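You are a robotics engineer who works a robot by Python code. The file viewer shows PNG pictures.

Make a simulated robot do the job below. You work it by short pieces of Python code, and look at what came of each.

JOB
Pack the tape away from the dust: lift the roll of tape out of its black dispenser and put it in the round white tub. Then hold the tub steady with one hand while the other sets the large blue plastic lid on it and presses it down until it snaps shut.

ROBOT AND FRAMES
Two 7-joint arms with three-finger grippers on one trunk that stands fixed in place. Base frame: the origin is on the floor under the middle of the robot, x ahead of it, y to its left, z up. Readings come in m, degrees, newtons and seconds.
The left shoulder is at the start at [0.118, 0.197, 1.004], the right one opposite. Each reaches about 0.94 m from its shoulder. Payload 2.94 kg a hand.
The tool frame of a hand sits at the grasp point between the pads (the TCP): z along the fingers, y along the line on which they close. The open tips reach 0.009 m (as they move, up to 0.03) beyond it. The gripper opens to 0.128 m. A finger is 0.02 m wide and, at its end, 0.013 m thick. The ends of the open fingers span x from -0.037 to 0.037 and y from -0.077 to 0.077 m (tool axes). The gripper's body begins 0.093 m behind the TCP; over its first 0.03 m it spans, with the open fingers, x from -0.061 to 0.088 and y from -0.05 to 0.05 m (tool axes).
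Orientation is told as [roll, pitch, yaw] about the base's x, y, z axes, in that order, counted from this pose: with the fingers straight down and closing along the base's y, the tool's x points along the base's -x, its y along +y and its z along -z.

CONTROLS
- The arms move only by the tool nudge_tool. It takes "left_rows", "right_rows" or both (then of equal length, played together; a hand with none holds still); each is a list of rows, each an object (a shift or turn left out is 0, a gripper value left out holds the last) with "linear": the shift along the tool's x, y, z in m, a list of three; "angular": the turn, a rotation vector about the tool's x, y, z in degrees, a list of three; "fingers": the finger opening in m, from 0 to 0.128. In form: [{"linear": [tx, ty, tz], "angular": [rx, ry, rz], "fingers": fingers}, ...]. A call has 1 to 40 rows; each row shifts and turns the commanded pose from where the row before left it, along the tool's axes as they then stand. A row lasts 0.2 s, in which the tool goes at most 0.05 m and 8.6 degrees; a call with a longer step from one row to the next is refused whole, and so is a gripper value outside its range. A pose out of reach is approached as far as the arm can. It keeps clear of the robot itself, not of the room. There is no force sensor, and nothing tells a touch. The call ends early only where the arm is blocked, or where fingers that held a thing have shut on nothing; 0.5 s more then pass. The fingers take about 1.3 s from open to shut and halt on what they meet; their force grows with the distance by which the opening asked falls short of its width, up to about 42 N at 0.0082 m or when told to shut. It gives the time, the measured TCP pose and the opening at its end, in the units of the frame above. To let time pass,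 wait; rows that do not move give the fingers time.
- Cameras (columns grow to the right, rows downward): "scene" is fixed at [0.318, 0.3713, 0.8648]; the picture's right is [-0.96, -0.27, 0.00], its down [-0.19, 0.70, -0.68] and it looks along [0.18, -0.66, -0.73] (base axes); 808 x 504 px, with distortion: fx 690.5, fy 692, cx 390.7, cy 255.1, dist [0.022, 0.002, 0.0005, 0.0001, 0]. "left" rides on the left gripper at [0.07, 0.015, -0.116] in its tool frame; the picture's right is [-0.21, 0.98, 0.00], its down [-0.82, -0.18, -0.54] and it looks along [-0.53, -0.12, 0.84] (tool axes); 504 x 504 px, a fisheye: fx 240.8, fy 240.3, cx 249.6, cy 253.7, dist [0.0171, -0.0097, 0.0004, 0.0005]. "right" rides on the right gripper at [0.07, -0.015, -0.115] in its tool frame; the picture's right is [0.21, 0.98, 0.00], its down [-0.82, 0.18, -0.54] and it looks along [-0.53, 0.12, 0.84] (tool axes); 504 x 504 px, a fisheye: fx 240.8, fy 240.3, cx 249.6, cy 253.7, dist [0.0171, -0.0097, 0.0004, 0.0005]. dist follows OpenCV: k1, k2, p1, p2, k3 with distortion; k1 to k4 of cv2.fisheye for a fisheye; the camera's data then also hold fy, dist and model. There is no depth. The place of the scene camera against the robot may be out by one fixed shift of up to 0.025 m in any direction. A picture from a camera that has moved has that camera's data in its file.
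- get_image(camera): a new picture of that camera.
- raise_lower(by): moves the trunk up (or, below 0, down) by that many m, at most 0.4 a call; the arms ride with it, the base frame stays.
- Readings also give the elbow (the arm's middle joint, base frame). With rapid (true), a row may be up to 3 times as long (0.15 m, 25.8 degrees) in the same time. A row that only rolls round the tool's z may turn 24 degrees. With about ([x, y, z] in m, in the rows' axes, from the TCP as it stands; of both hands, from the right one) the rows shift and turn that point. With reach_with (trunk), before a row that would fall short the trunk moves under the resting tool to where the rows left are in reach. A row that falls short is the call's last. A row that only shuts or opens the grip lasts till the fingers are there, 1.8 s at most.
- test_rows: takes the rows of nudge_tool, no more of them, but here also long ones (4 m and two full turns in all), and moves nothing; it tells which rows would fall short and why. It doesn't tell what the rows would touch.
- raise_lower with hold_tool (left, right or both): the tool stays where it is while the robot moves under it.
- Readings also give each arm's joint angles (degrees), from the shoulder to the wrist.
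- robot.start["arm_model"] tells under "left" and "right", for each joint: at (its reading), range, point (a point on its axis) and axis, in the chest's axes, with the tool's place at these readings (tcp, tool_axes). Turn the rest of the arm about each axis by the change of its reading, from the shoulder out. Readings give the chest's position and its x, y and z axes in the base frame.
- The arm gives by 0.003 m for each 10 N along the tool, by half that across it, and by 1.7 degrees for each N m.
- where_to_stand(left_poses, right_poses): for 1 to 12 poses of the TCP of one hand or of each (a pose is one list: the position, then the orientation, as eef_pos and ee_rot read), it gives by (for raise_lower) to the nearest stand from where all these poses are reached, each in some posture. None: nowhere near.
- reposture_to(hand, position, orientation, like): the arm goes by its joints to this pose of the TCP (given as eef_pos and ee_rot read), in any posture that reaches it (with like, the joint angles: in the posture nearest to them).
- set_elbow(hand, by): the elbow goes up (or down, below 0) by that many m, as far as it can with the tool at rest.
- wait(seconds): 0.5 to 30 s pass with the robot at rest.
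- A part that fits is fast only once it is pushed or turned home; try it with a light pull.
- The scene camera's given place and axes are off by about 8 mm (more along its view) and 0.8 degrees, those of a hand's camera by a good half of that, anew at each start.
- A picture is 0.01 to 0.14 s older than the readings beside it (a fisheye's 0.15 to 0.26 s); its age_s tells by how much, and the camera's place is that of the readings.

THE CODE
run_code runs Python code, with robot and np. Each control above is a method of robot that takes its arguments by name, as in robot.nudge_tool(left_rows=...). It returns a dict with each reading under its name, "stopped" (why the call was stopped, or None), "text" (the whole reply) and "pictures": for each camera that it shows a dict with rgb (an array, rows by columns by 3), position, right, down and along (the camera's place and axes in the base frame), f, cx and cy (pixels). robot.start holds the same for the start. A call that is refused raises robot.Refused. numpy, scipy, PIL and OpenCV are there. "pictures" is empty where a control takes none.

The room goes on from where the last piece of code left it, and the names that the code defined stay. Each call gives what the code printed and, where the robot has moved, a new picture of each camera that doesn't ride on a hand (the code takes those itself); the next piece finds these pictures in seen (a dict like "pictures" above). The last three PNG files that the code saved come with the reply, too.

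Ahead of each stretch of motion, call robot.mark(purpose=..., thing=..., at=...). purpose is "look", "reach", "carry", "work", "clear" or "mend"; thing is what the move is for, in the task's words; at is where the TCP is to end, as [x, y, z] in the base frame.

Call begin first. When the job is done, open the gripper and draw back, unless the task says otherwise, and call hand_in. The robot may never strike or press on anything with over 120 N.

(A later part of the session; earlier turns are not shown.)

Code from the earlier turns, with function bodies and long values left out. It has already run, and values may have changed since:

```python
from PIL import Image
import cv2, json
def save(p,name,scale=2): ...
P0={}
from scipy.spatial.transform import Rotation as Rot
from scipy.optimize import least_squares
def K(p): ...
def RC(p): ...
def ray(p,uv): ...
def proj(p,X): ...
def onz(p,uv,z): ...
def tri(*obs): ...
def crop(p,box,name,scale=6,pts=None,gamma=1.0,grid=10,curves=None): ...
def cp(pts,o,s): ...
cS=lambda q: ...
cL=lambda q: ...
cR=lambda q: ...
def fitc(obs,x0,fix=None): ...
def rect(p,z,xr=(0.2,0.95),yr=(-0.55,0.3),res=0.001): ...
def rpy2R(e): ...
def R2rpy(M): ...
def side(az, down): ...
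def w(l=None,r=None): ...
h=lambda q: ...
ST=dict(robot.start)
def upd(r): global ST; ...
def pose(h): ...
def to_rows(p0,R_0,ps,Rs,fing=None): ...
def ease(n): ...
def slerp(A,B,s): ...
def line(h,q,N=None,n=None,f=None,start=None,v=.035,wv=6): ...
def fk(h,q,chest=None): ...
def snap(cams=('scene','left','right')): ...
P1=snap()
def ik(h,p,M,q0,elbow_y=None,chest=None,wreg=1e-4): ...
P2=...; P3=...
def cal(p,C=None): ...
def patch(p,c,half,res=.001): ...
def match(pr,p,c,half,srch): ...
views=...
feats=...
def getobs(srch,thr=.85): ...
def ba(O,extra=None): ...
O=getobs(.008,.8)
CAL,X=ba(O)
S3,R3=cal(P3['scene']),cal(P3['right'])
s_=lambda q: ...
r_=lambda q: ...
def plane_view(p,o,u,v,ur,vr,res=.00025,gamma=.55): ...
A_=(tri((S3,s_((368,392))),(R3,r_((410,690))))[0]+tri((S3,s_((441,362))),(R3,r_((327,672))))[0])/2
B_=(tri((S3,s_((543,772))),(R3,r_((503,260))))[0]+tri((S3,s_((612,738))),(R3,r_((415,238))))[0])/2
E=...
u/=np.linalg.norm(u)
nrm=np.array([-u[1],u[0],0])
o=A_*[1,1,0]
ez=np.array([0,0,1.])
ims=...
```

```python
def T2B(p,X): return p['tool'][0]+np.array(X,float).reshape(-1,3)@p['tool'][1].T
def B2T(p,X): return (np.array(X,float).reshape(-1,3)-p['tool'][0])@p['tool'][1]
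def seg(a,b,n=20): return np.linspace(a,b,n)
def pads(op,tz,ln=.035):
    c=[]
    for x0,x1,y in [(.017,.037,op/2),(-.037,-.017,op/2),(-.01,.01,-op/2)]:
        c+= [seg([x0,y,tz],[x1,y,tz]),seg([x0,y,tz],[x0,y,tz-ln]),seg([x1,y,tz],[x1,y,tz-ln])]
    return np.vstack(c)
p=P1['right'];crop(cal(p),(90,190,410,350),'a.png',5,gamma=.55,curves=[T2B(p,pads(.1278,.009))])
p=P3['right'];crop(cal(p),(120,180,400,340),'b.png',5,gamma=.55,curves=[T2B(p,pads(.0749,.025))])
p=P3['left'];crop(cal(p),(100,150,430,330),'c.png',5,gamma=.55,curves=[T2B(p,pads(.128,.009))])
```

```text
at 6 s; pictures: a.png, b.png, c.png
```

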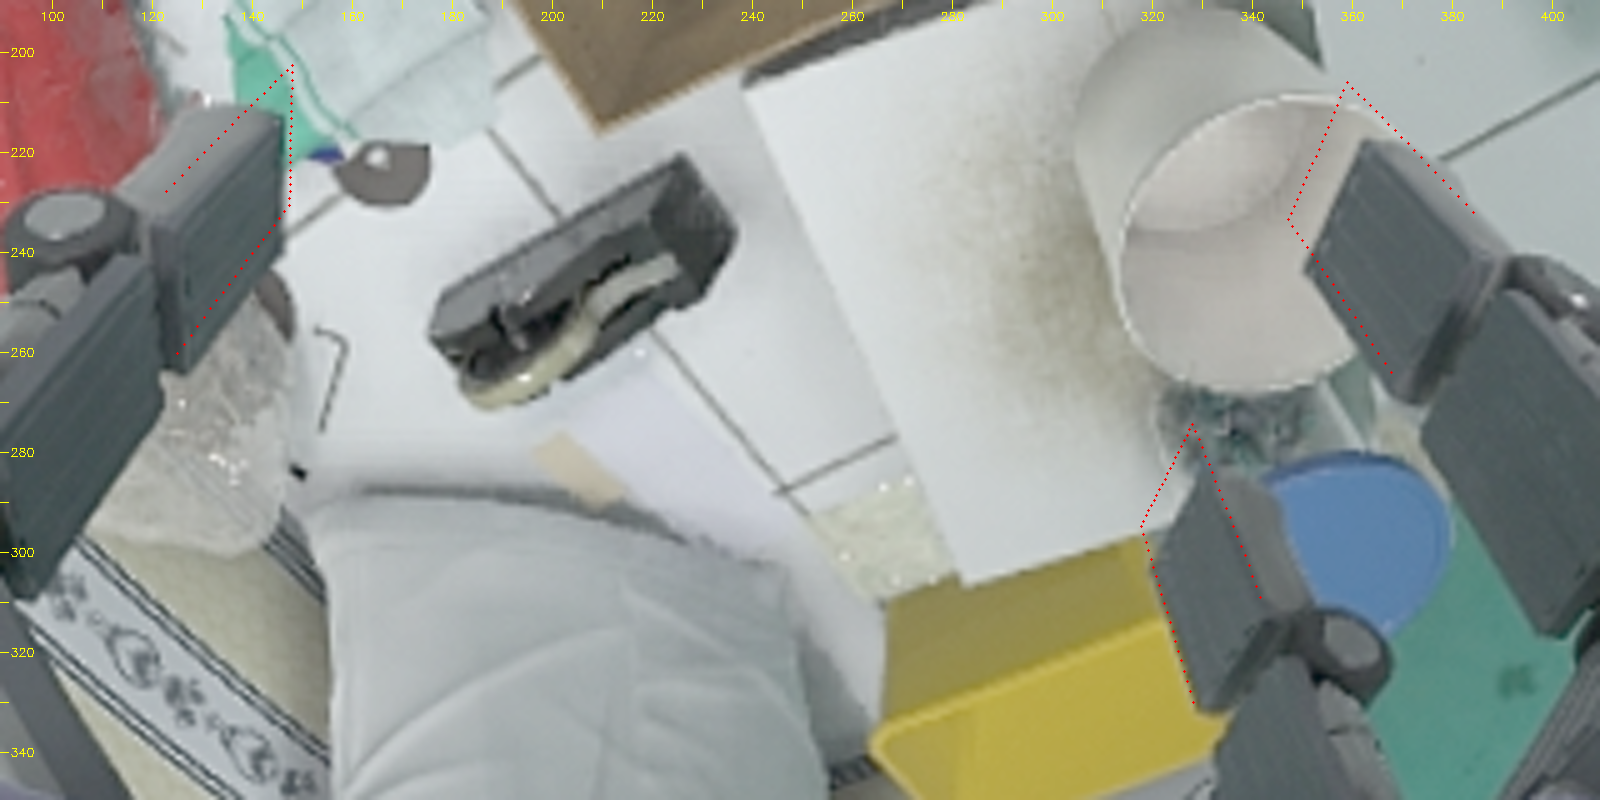

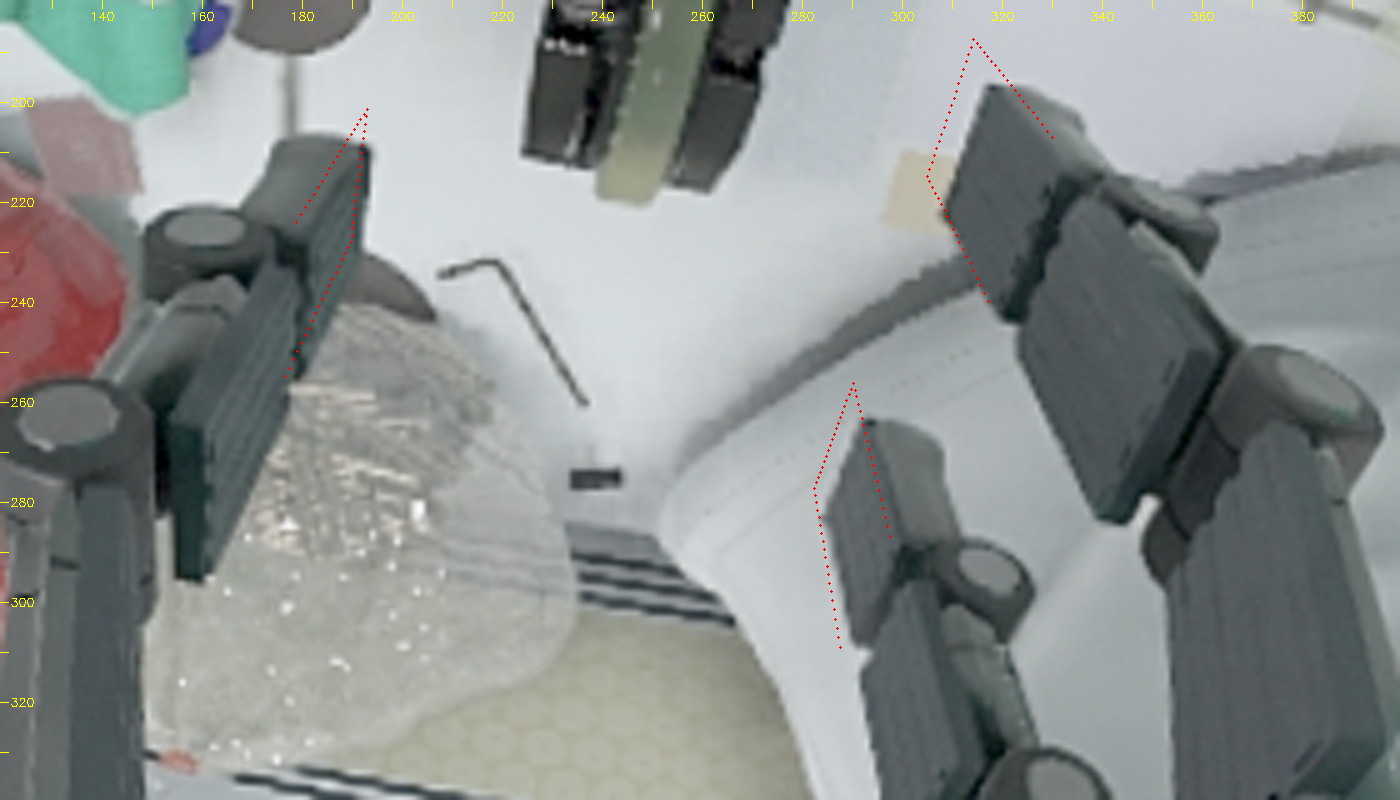

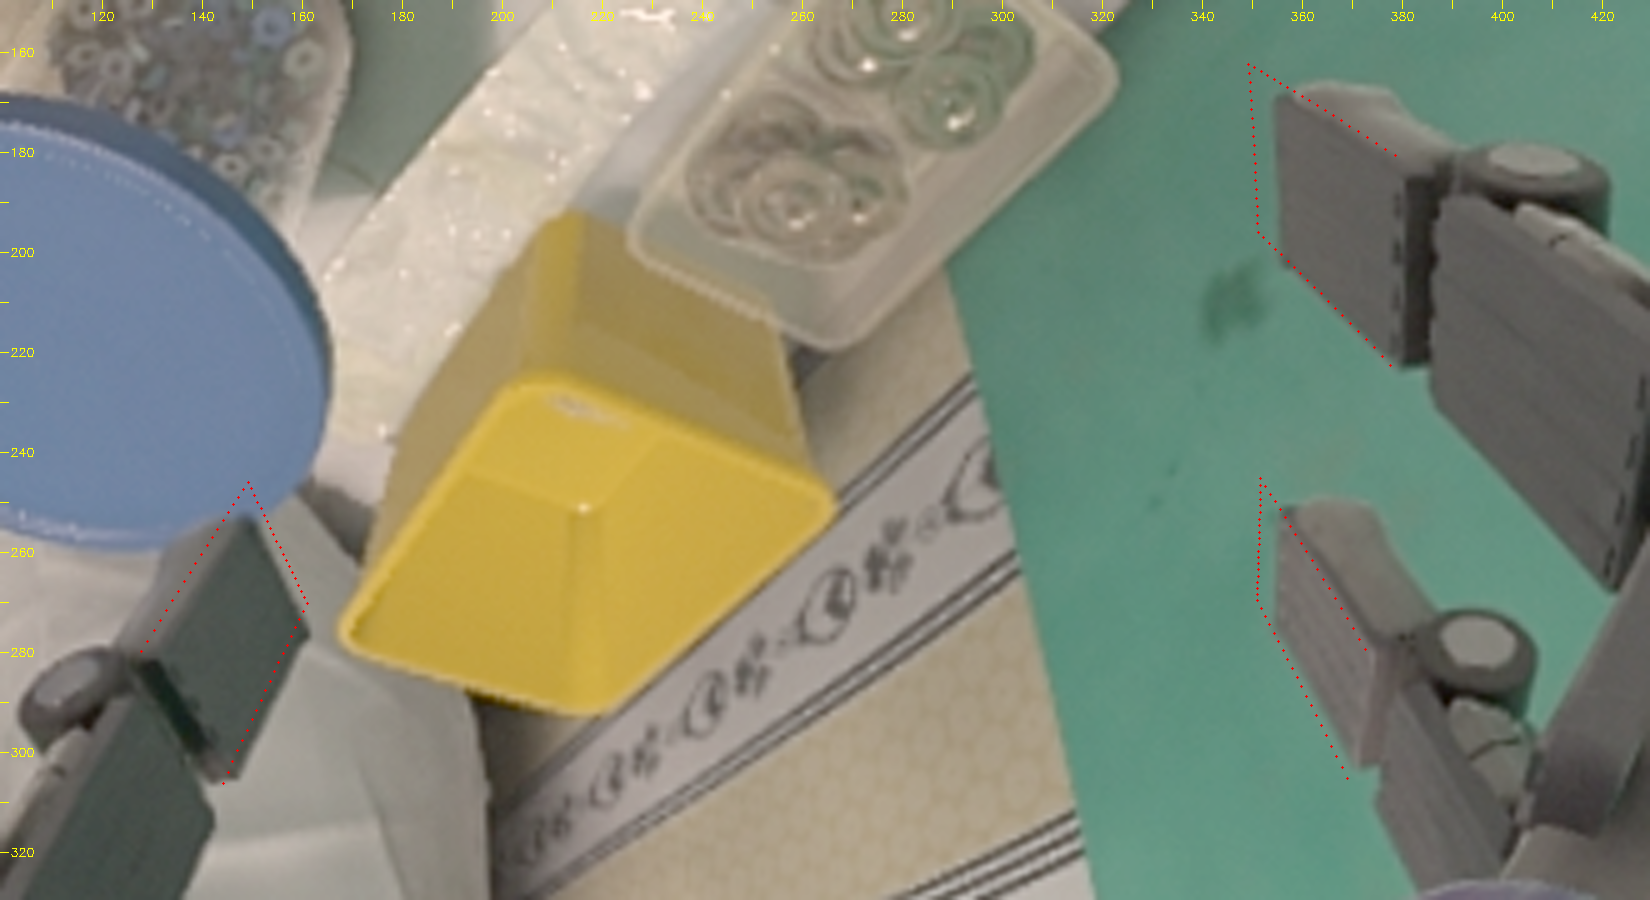

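```python
FO=[]
def addf(p,op,key,o,lst):
    spec=[(.027,1,1,0),(.027,-1,1,0),(.027,-1,1,1),(.027,1,1,1),(-.027,1,1,0),(-.027,-1,1,0),(-.027,-1,1,1),(-.027,1,1,1),(0,1,-1,0),(0,-1,-1,0),(0,-1,-1,1),(0,1,-1,1)]
    FO.append((p,op,key,np.array(spec,float),cp(lst,o,5)))
addf(P1['right'],.1278,0,(90,190),[(1364,141),(1303,268),(1403,402),(1487,275),(1203,468),(1152,567),(1200,712),(1266,620),(283,118),(284,240),(186,372),(163,222)])
addf(P3['left'],.128,0,(100,150),[(1273,96),(1280,262),(1400,367),(1405,178),(1279,509),(1274,625),(1357,767),(1380,642),(252,516),(310,636),(236,779),(158,658)])
addf(P3['right'],.0749,1,(120,180),[(989,85),(943,218),(1006,322),(1066,180),(865,419),(826,520),(853,645),(899,550),(372,147),(362,275),(305,378),(308,235)])
def ba2(O):
    F=np.array([f[1] for f in feats]); nv=len(views)
    def un(x): return {'left':x[:6],'right':x[6:12],'scene':x[12:18]},x[18:24],x[24:24+6*nv].reshape(-1,6),x[24+6*nv:].reshape(-1,3)
    def res(x):
        C,g,D,X=un(x); o=[]
        for vi,p in enumerate(views):
            s=[q for q in O if q[1]==vi]; V=cal(p,{p['name']:C[p['name']]+D[vi]*(p['name']!='scene')})
            if s:o+=list(((proj(V,X[[q[0] for q in s]])-np.array([q[2] for q in s]))/.35).ravel())
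        for p,op,key,sp,uv in FO:
            Xt=np.c_[sp[:,0]*(1+g[4]/.027)+sp[:,1]*g[3],sp[:,2]*(op/2+g[5]),g[key]-sp[:,3]*g[2]]
            o+=list(((proj(cal(p,C),T2B(p,Xt))-uv)/.6).ravel())
        for n in ('left','right'):o+=list(C[n][:3]/.003)+list(C[n][3:]/.006)
        o+=list(C['scene'][:3]/.02)+list(C['scene'][3:]/.012)+[(g[0]-.009)/.003,(g[3]-.01)/.0005,g[4]/.0005,g[5]/.0005]
        o+=list((D/np.array([.0005]*3+[.0015]*3)).ravel())
        o+=list((X[:,2]-F[:,2])/np.where(F[:,2]<.0015,.001,.006))+list(((X-F)[:,:2]/.1).ravel())
        return np.array(o)
    s=least_squares(res,np.r_[CAL['left'],CAL['right'],CAL['scene'],[.007,.022,.03,.01,0,0],np.zeros(6*nv),F.ravel()],loss='soft_l1',x_scale=.01,max_nfev=40)
    C,g,D,X=un(s.x); e=np.abs(s.fun[:2*len(O)])*.35; ef=np.abs(s.fun[2*len(O):2*len(O)+24*len(FO)])*.6
    print(len(O),'median px',np.median(e).round(2),'max',e.max().round(2),'fingers',np.median(ef).round(2),ef.max().round(2),'g',g.round(4))
    sd=np.sqrt(np.diag(np.linalg.inv(s.jac.T@s.jac)))[:18]
    for i,n in enumerate(C):print(n,(C[n][:3]*1000).round(1),np.degrees(C[n][3:]).round(2),'sd',(sd[6*i:6*i+3]*1000).round(1))
    return C,X
CAL,X=ba2(O)
S3,R3=cal(P3['scene']),cal(P3['right'])
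Q={}
for n,a,b in [('tsL',(368,392),(410,690)),('tsR',(441,362),(327,672)),('teL',(543,772),(503,260)),('teR',(612,738),(415,238)),('cL',(378,748),(592,397)),('cR',(682,637),(263,320)),('sLf',(200,383),(470,848)),('sRf',(486,283),(165,795)),('sRn',(510,318),(178,745)),('eL',(108,290),(402,1005))]:
    Q[n],e=tri((S3,s_(a)),(R3,r_(b)));print(n,Q[n].round(4),e)
crop(P2['right'],(210,100,300,220),'a.png',8,gamma=.55)
crop(P3['left'],(30,180,80,250),'b.png',12,gamma=.55)
```

```text
119 median px 0.08 max 0.99 fingers 0.59 3.44 g [ 0.0045  0.0225  0.0293  0.0094 -0.0005  0.0005]
left [ 0.2 -0.4 -1.8] [ 0.02 -0.4  -0.25] sd [0.3 0.8 1. ]
right [ 1.6  1.7 -7.1] [ 0.32  0.08 -0.63] sd [0.3 0.8 0.9]
scene [18.9 -3.7 -8.6] [-0.88  0.09  0.33] sd [5.8 4.5 3.3]
tsL [ 0.678  -0.3078  0.093 ] [0.0001, 0.0001]
tsR [ 0.6688 -0.3157  0.0943] [0.0, 0.0]
teL [ 0.6374 -0.2661  0.0608] [0.0004, 0.0004]
teR [ 0.6283 -0.2747  0.0619] [0.0003, 0.0003]
cL [ 0.6639 -0.2659  0.0586] [0.0006, 0.0006]
cR [ 0.6271 -0.3009  0.0576] [0.0001, 0.0001]
sLf [ 0.7146 -0.3196  0.0736] [0.0002, 0.0002]
sRf [ 0.6818 -0.3586  0.0669] [0.0005, 0.0005]
sRn [ 0.6746 -0.3506  0.0685] [0.0008, 0.0008]
eL [ 0.7492 -0.3547  0.0515] [0.0, 0.0]
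at 6 s; pictures: a.png, b.png
```

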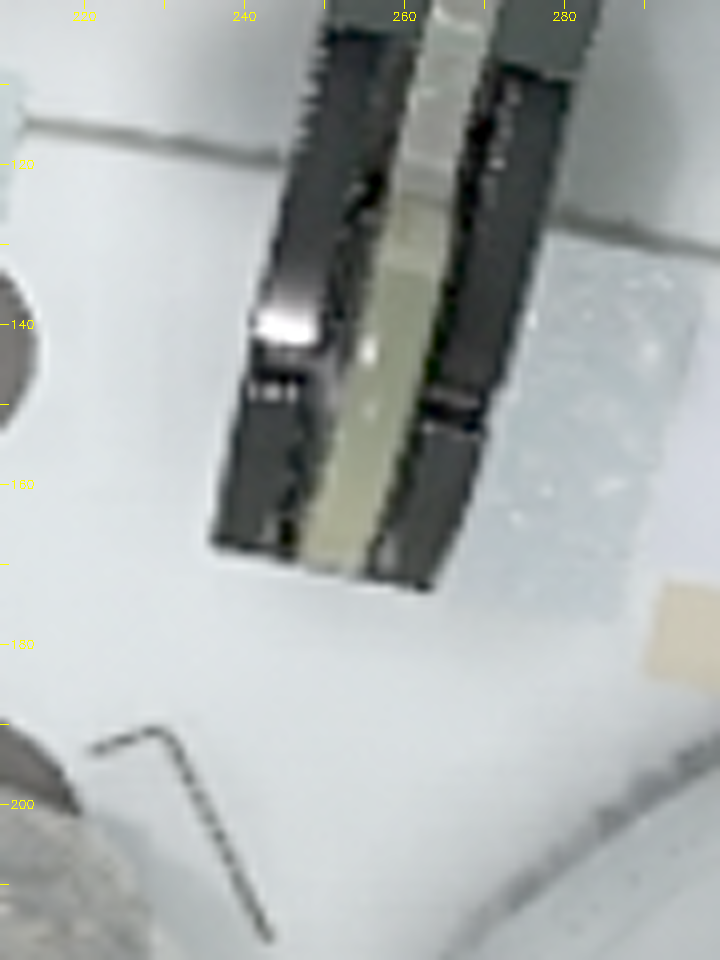

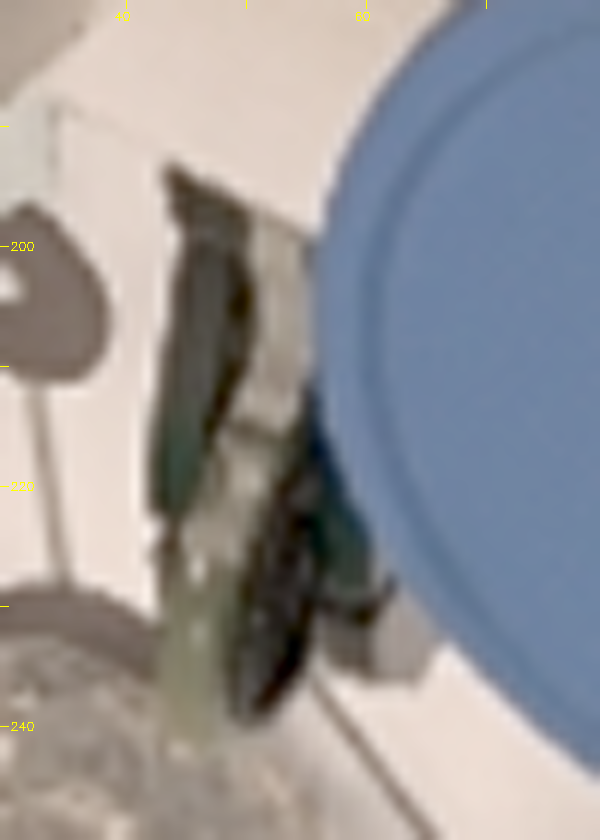

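```python
A_=(Q['tsL']+Q['tsR'])/2;B_=(Q['teL']+Q['teR'])/2
E=onz(R3,r_((280,1020)),.088)[0];u=E-B_;u[2]=0;u/=np.linalg.norm(u);nrm=np.array([-u[1],u[0],0]);o=A_*[1,1,0]
az=np.degrees(np.arctan2(u[1],u[0]));print(az,(E-o)@nrm,(B_-o)@nrm)
tg=[(R3,r_((280,1020))),(cal(P2['right']),cp([(330,571)],(210,100),8)),(S3,s_((275,126)))]
def res(x):
    r=[np.hypot(x[0],A_[2]-x[1])-x[2]]
    for p,uv in tg:
        d=ray(p,uv)[0];c=np.array([(p['position']-o)@u,p['position'][2]]);d=np.array([d@u,d[2]]);d/=np.linalg.norm(d);w_=x[:2]-c
        r.append(abs(d[0]*w_[1]-d[1]*w_[0])-x[2])
    r.append(.5*(x[0]-((Q['sRf']+Q['sRn'])/2-o)@u))
    return r
s=least_squares(res,[.033,.063,.044]);print(s.x,s.fun)
RCen=o+u*s.x[0]+ez*s.x[1];RR=s.x[2];print(RCen)
def circ(c,r,a=(1,0,0),b=(0,1,0),n=120):
    t=np.linspace(0,2*np.pi,n,endpoint=False)[:,None];return np.array(c)+r*np.cos(t)*np.array(a)+r*np.sin(t)*np.array(b)
cv=[circ(RCen+nrm*.006,RR,u,ez),circ(RCen-nrm*.006,RR,u,ez),circ(RCen+nrm*.01,.038,u,ez),circ(RCen-nrm*.01,.038,u,ez)]
crop(S3,(235,195,325,290),'a.png',10,gamma=.45,curves=cv[:3])
crop(cal(P1['right']),(165,210,245,280),'b.png',12,gamma=.45,curves=[cv[0],cv[1],cv[3]])
crop(cal(P3['left']),(30,180,80,250),'c.png',12,gamma=.45,curves=cv[:3])
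for pt in (0,-5,-10):
    M=rpy2R([0,pt,az]);g=RCen-M[:,2]*.042
    print(pt,g,robot.test_rows(right_rows=line('right',g,M,n=6))['text'],ik('right',g,M,ST['right_joint angles']))
```

```text
-45.8603700908505 -0.0003250695903306695 -0.0003250695903306609
[0.03157873 0.0618445  0.04435916] [ 0.00043943 -0.00121826  0.00049573  0.0002831  -0.00128927]
[ 0.69537677 -0.33440519  0.0618445 ]
0 [ 0.69537677 -0.33440519  0.1038445 ] every row is in reach (array([ 76.6,  29.5,   4.1,  31.8,  22.5, -64.5,  38.7]), np.float64(0.0), array([ 0.408, -0.286,  0.513]))
-5 [ 0.69282753 -0.33177822  0.10368467] every row is in reach (array([ 71.3,  28.8,   1.7,  42. ,  19.4, -64.4,  44.8]), np.float64(0.0), array([ 0.378, -0.291,  0.493]))
-10 [ 0.6902977  -0.32917124  0.10320642] every row is in reach (array([ 67.5,  28.1,  -0.4,  48.7,  15.2, -63.1,  50.2]), np.float64(0.0), array([ 0.356, -0.293,  0.481]))
at 6 s; pictures: scene, a.png, b.png, c.png
```

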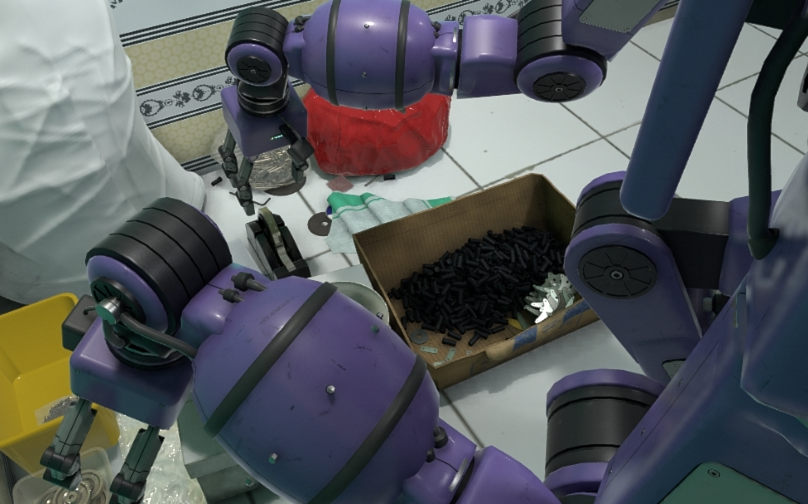

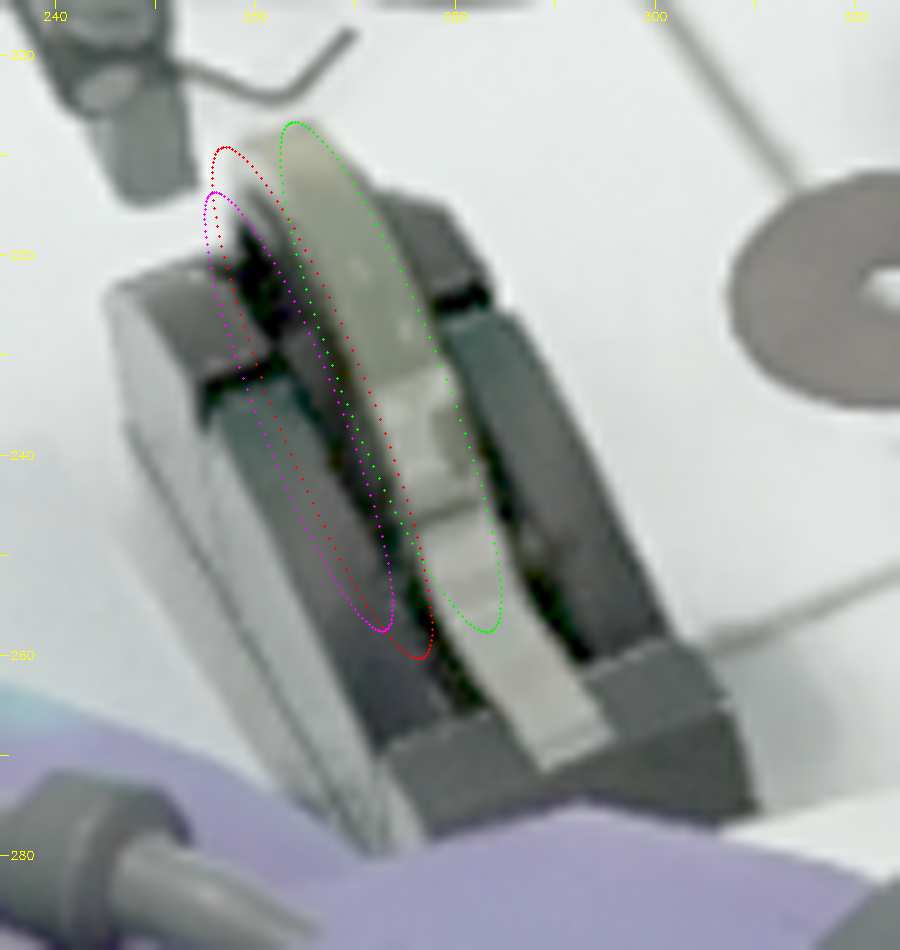

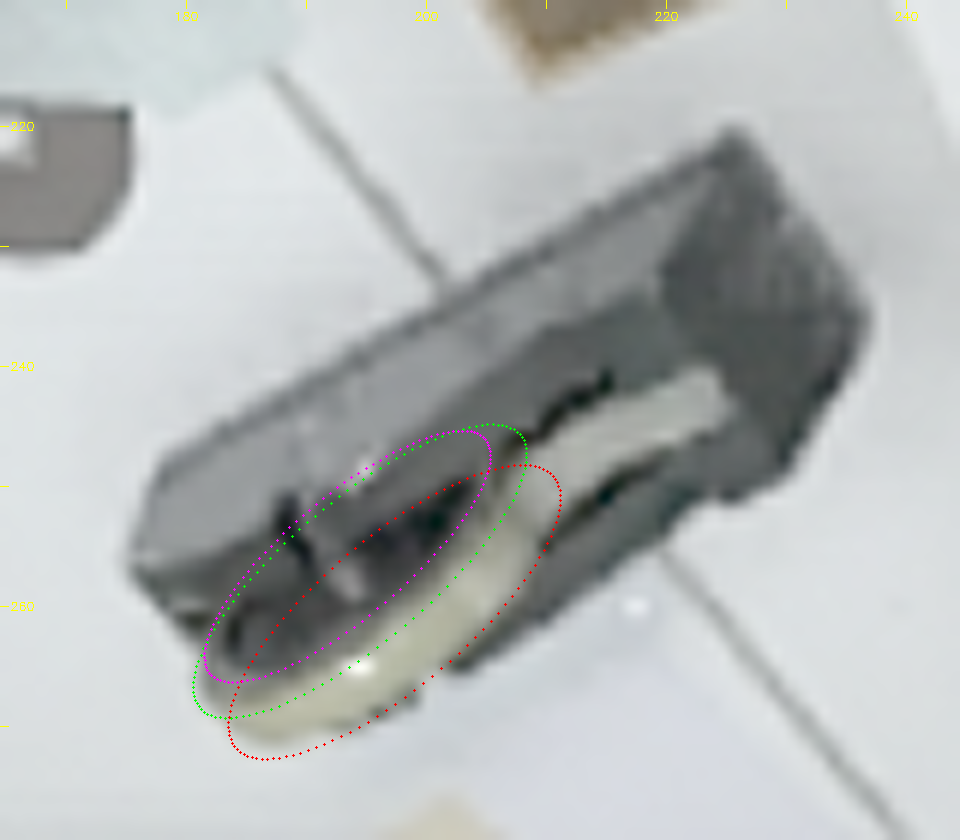

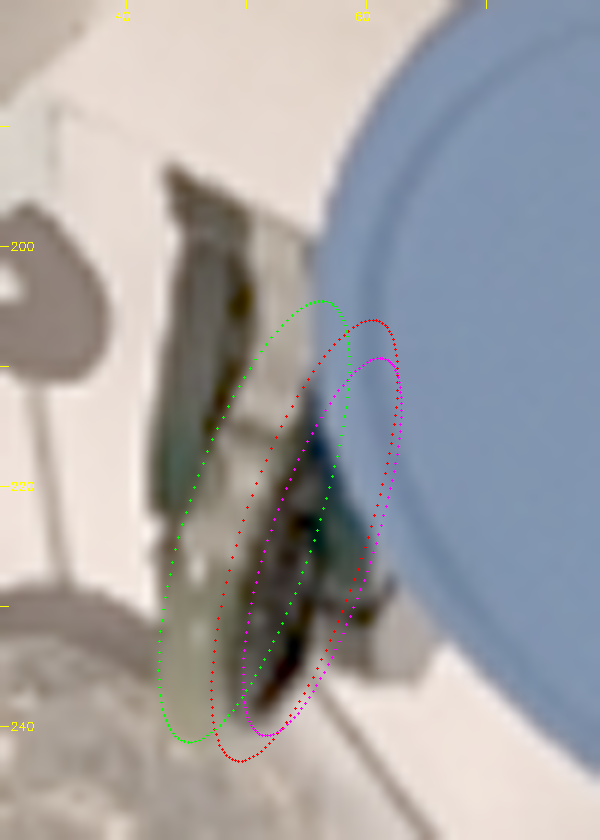

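```python
def bez(h,ctrl,N=None,n=8,f=None,rot_end=1.0,rot_start=0.0,start=None):
    p,M=start if start is not None else pose(h);N=M if N is None else N
    C=[p]+[np.array(c,float) for c in ctrl]
    from math import comb
    tt=np.linspace(0,1,400);d=len(C)-1
    B=sum(comb(d,i)*((1-tt)**(d-i)*tt**i)[:,None]*C[i] for i in range(d+1))
    L_=np.r_[0,np.cumsum(np.linalg.norm(np.diff(B,axis=0),axis=1))];L_/=L_[-1]
    s=ease(n);ps=[np.array([np.interp(k,L_,B[:,j]) for j in range(3)]) for k in s]
    Rs=[slerp(M,N,np.clip((k-rot_start)/(rot_end-rot_start),0,1)) for k in np.arange(1,n+1)/n]
    return to_rows(p,M,ps,Rs,f if isinstance(f,list) else [f]+[None]*(n-1))
def go(l=None,r=None,**kw):
    a={}
    if l:a['left_rows']=l
    if r:a['right_rows']=r
    t=robot.test_rows(**a)['text']
    if 'every row' not in t: raise RuntimeError(t)
    o=upd(robot.nudge_tool(**a,**kw));print(o['stopped'],o['text']);return o
G=np.array([.6945,-.3335,.105]);MG=rpy2R([0,0,az])
robot.mark(purpose='reach',thing='roll of tape',at=G.tolist())
go(r=bez('right',[G+[0,0,.06],G],MG,n=6,f=.05,rot_end=.7))
P4=snap();save(P4['right'],'right.png')
p=P4['right'];crop(cal(p),(160,130,360,330),'a.png',5,gamma=.5,curves=cv[:2]+[T2B(p,seg([-.04,0,.01],[.04,0,.01]))])
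crop(P4['scene'],(215,150,345,290),'b.png',7,gamma=.5)
```

```text
None clock: 7.7
left_eef_pos: [0.6006, 0.1306, 0.3192]
left_ee_rot: [-0.1, -19.7, 0.2]
left_opening: 0.128
left_joint angles: [48.6, 10.0, -1.1, 116.3, -0.8, -96.7, 14.7]
left_elbow: [0.2172, 0.2153, 0.4256]
right_eef_pos: [0.6943, -0.3337, 0.1034]
right_ee_rot: [-0.2, 0.2, -46.1]
right_opening: 0.0499
right_joint angles: [76.2, 29.9, 2.7, 32.5, 23.8, -64.9, 39.4]
right_elbow: [0.4048, -0.2905, 0.5116]
right joints allow a turn about the tool's z of: [140.0, -220.0]
trunk travel left (down, up): [-0.011, 0.536]
chest position: [0.1506, -0.0009, 0.8106]
chest axes: [[0.6734, 0.0, -0.7393], [0.0, 1.0, 0.0], [0.7393, 0.0, 0.6734]]
at 8 s; pictures: scene, right.png, a.png, b.png
```

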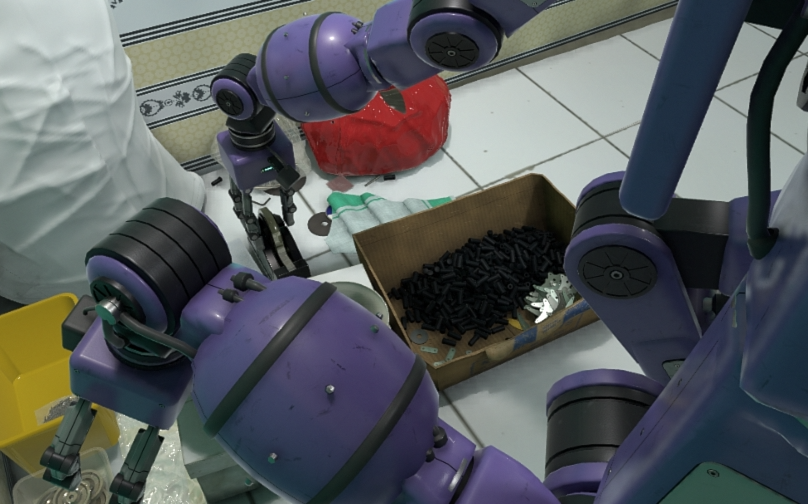

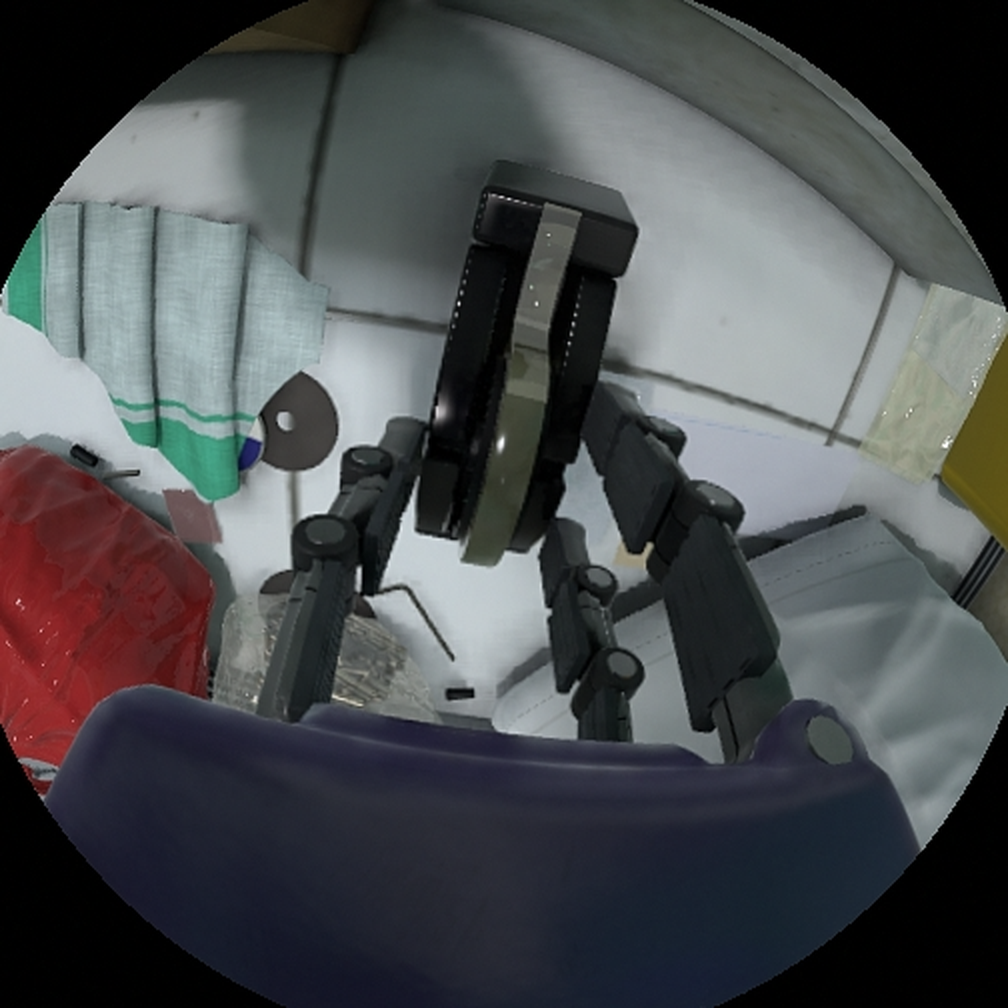

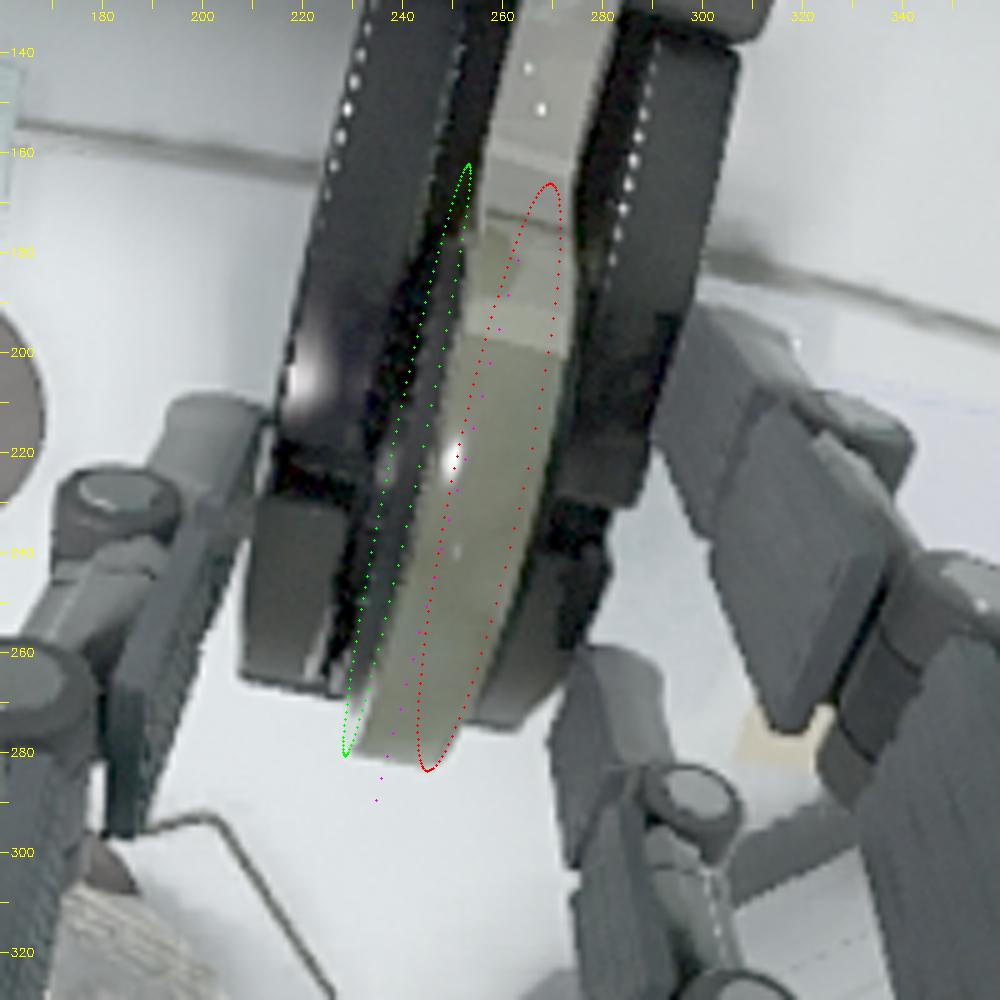

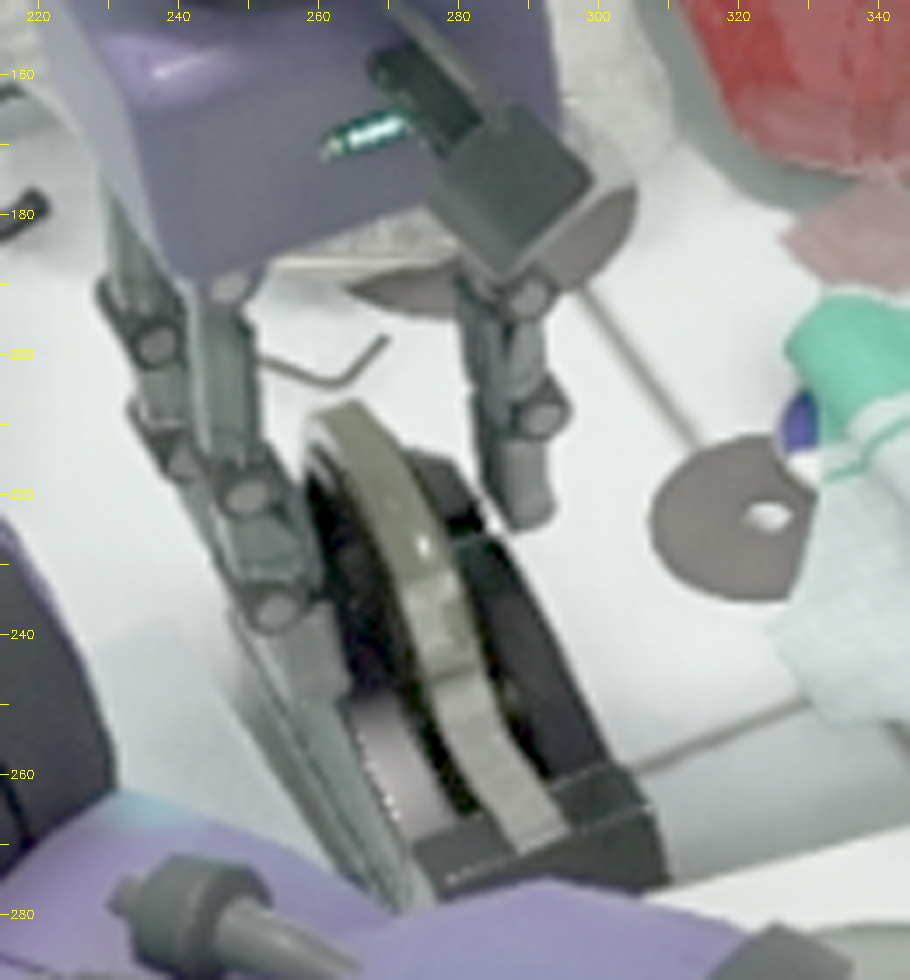

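```python
robot.mark(purpose='reach',thing='roll of tape',at=(pose('right')[0]+nrm*.0015).tolist())
go(r=[{'linear':[0,.0015,0],'fingers':.03},{'fingers':0.0}])
P5=snap()
p=P5['right'];crop(cal(p),(160,130,360,330),'a.png',5,gamma=.5)
crop(P5['scene'],(215,150,345,290),'b.png',7,gamma=.5)
```

```text
None clock: 8.5
left_eef_pos: [0.6006, 0.1306, 0.3191]
left_ee_rot: [-0.1, -19.7, 0.2]
left_opening: 0.128
left_joint angles: [48.6, 10.0, -1.1, 116.3, -0.8, -96.7, 14.7]
left_elbow: [0.2172, 0.2153, 0.4256]
right_eef_pos: [0.6956, -0.3327, 0.1047]
right_ee_rot: [-0.3, 0.2, -46.1]
right_opening: 0.0192
right_joint angles: [76.8, 29.8, 2.6, 31.6, 23.7, -64.5, 39.3]
right_elbow: [0.4114, -0.2862, 0.5135]
right joints allow a turn about the tool's z of: [140.0, -220.0]
trunk travel left (down, up): [-0.011, 0.536]
chest position: [0.1506, -0.0009, 0.8106]
chest axes: [[0.6734, 0.0001, -0.7393], [0.0, 1.0, 0.0], [0.7393, 0.0, 0.6734]]
at 9 s; pictures: scene, a.png, b.png
```

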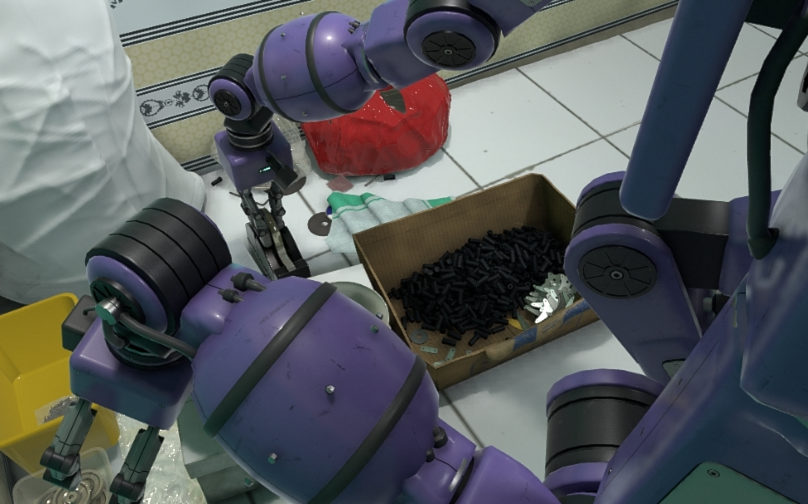

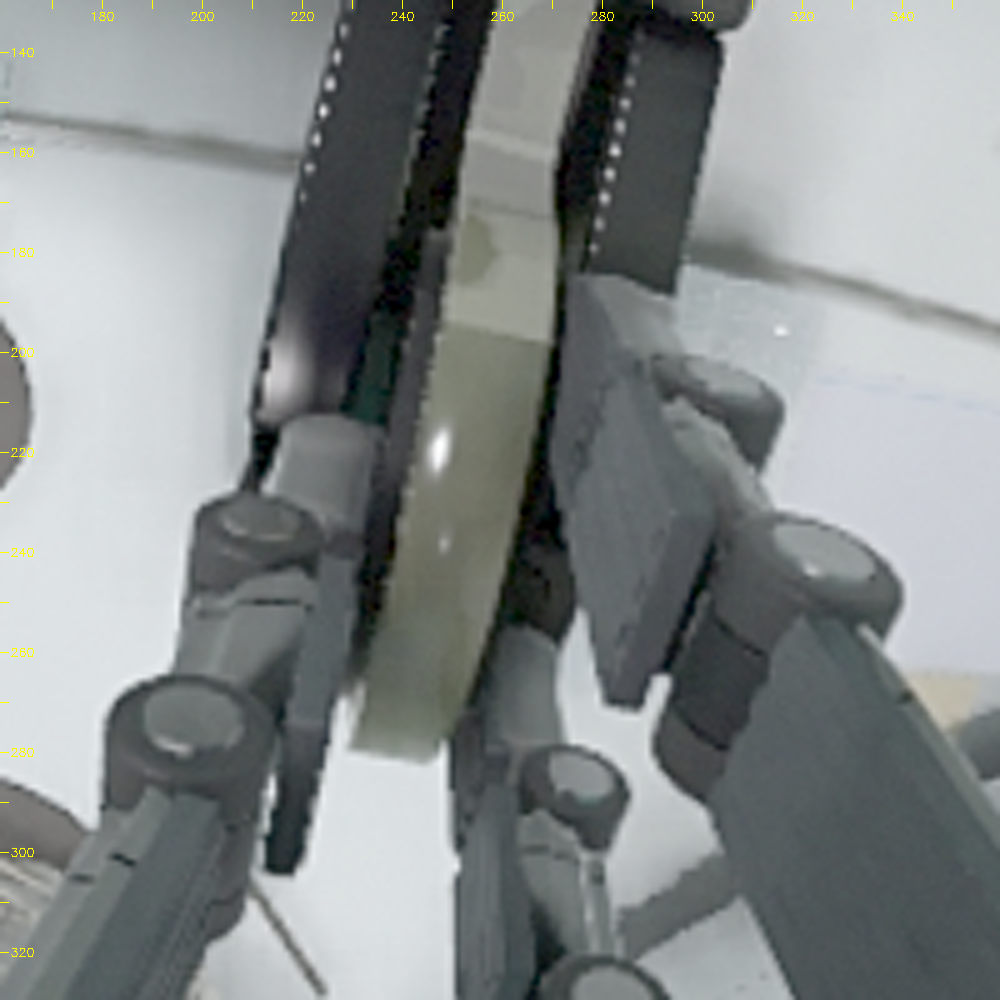

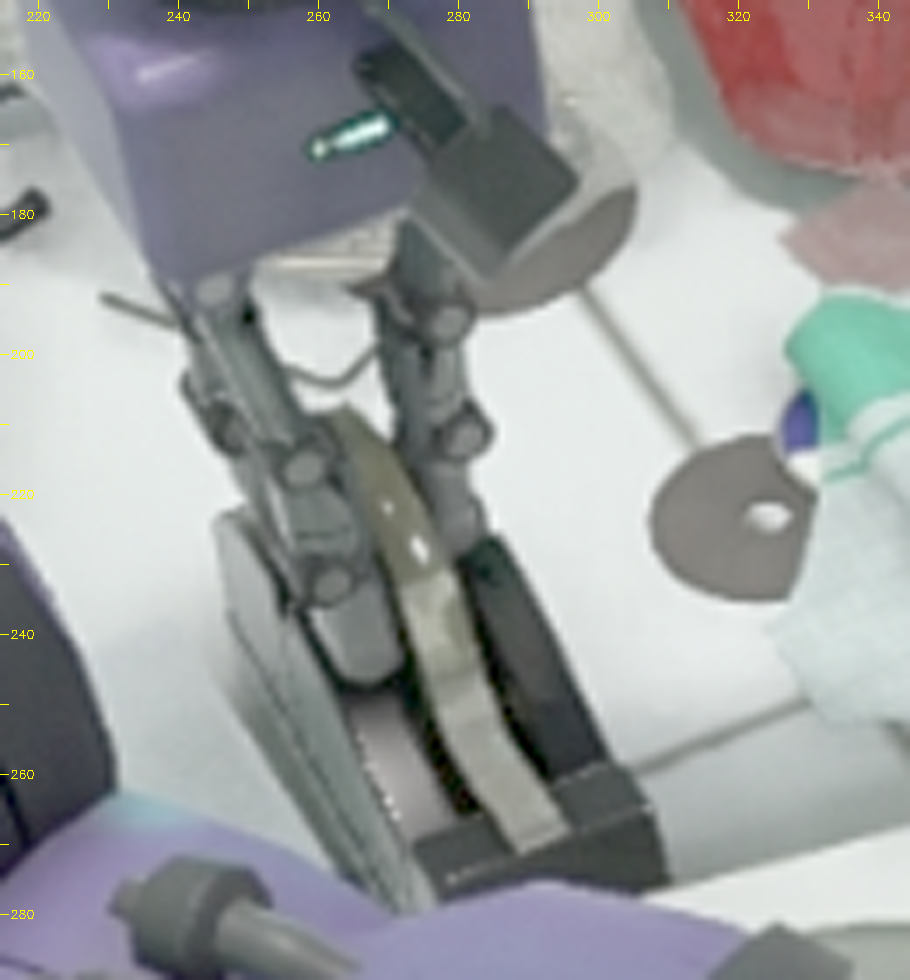

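```python
q=pose('right')[0]+[0,0,.06]
robot.mark(purpose='carry',thing='roll of tape',at=q.tolist())
go(r=[{'linear':[0,0,-d]} for d in (.005,.01,.015,.018,.012)])
P6=snap();save(P6['right'],'right.png')
crop(P6['scene'],(205,120,345,290),'b.png',6,gamma=.5)
crop(P6['left'],(0,170,100,310),'c.png',7,gamma=.5)
```

```text
None clock: 10.0
left_eef_pos: [0.6006, 0.1306, 0.3191]
left_ee_rot: [-0.1, -19.7, 0.2]
left_opening: 0.128
left_joint angles: [48.6, 10.0, -1.1, 116.3, -0.8, -96.7, 14.7]
left_elbow: [0.2172, 0.2153, 0.4256]
right_eef_pos: [0.6944, -0.3325, 0.1655]
right_ee_rot: [-0.2, 0.2, -46.1]
right_opening: 0.0192
right_joint angles: [69.6, 31.7, 3.7, 53.7, 24.0, -79.0, 44.6]
right_elbow: [0.3711, -0.3115, 0.4953]
right joints allow a turn about the tool's z of: [160.0, -230.0]
trunk travel left (down, up): [-0.011, 0.536]
chest position: [0.1507, -0.0009, 0.8106]
chest axes: [[0.6733, 0.0, -0.7394], [0.0, 1.0, 0.0], [0.7394, 0.0, 0.6733]]
at 10 s; pictures: scene, right.png, b.png, c.png
```

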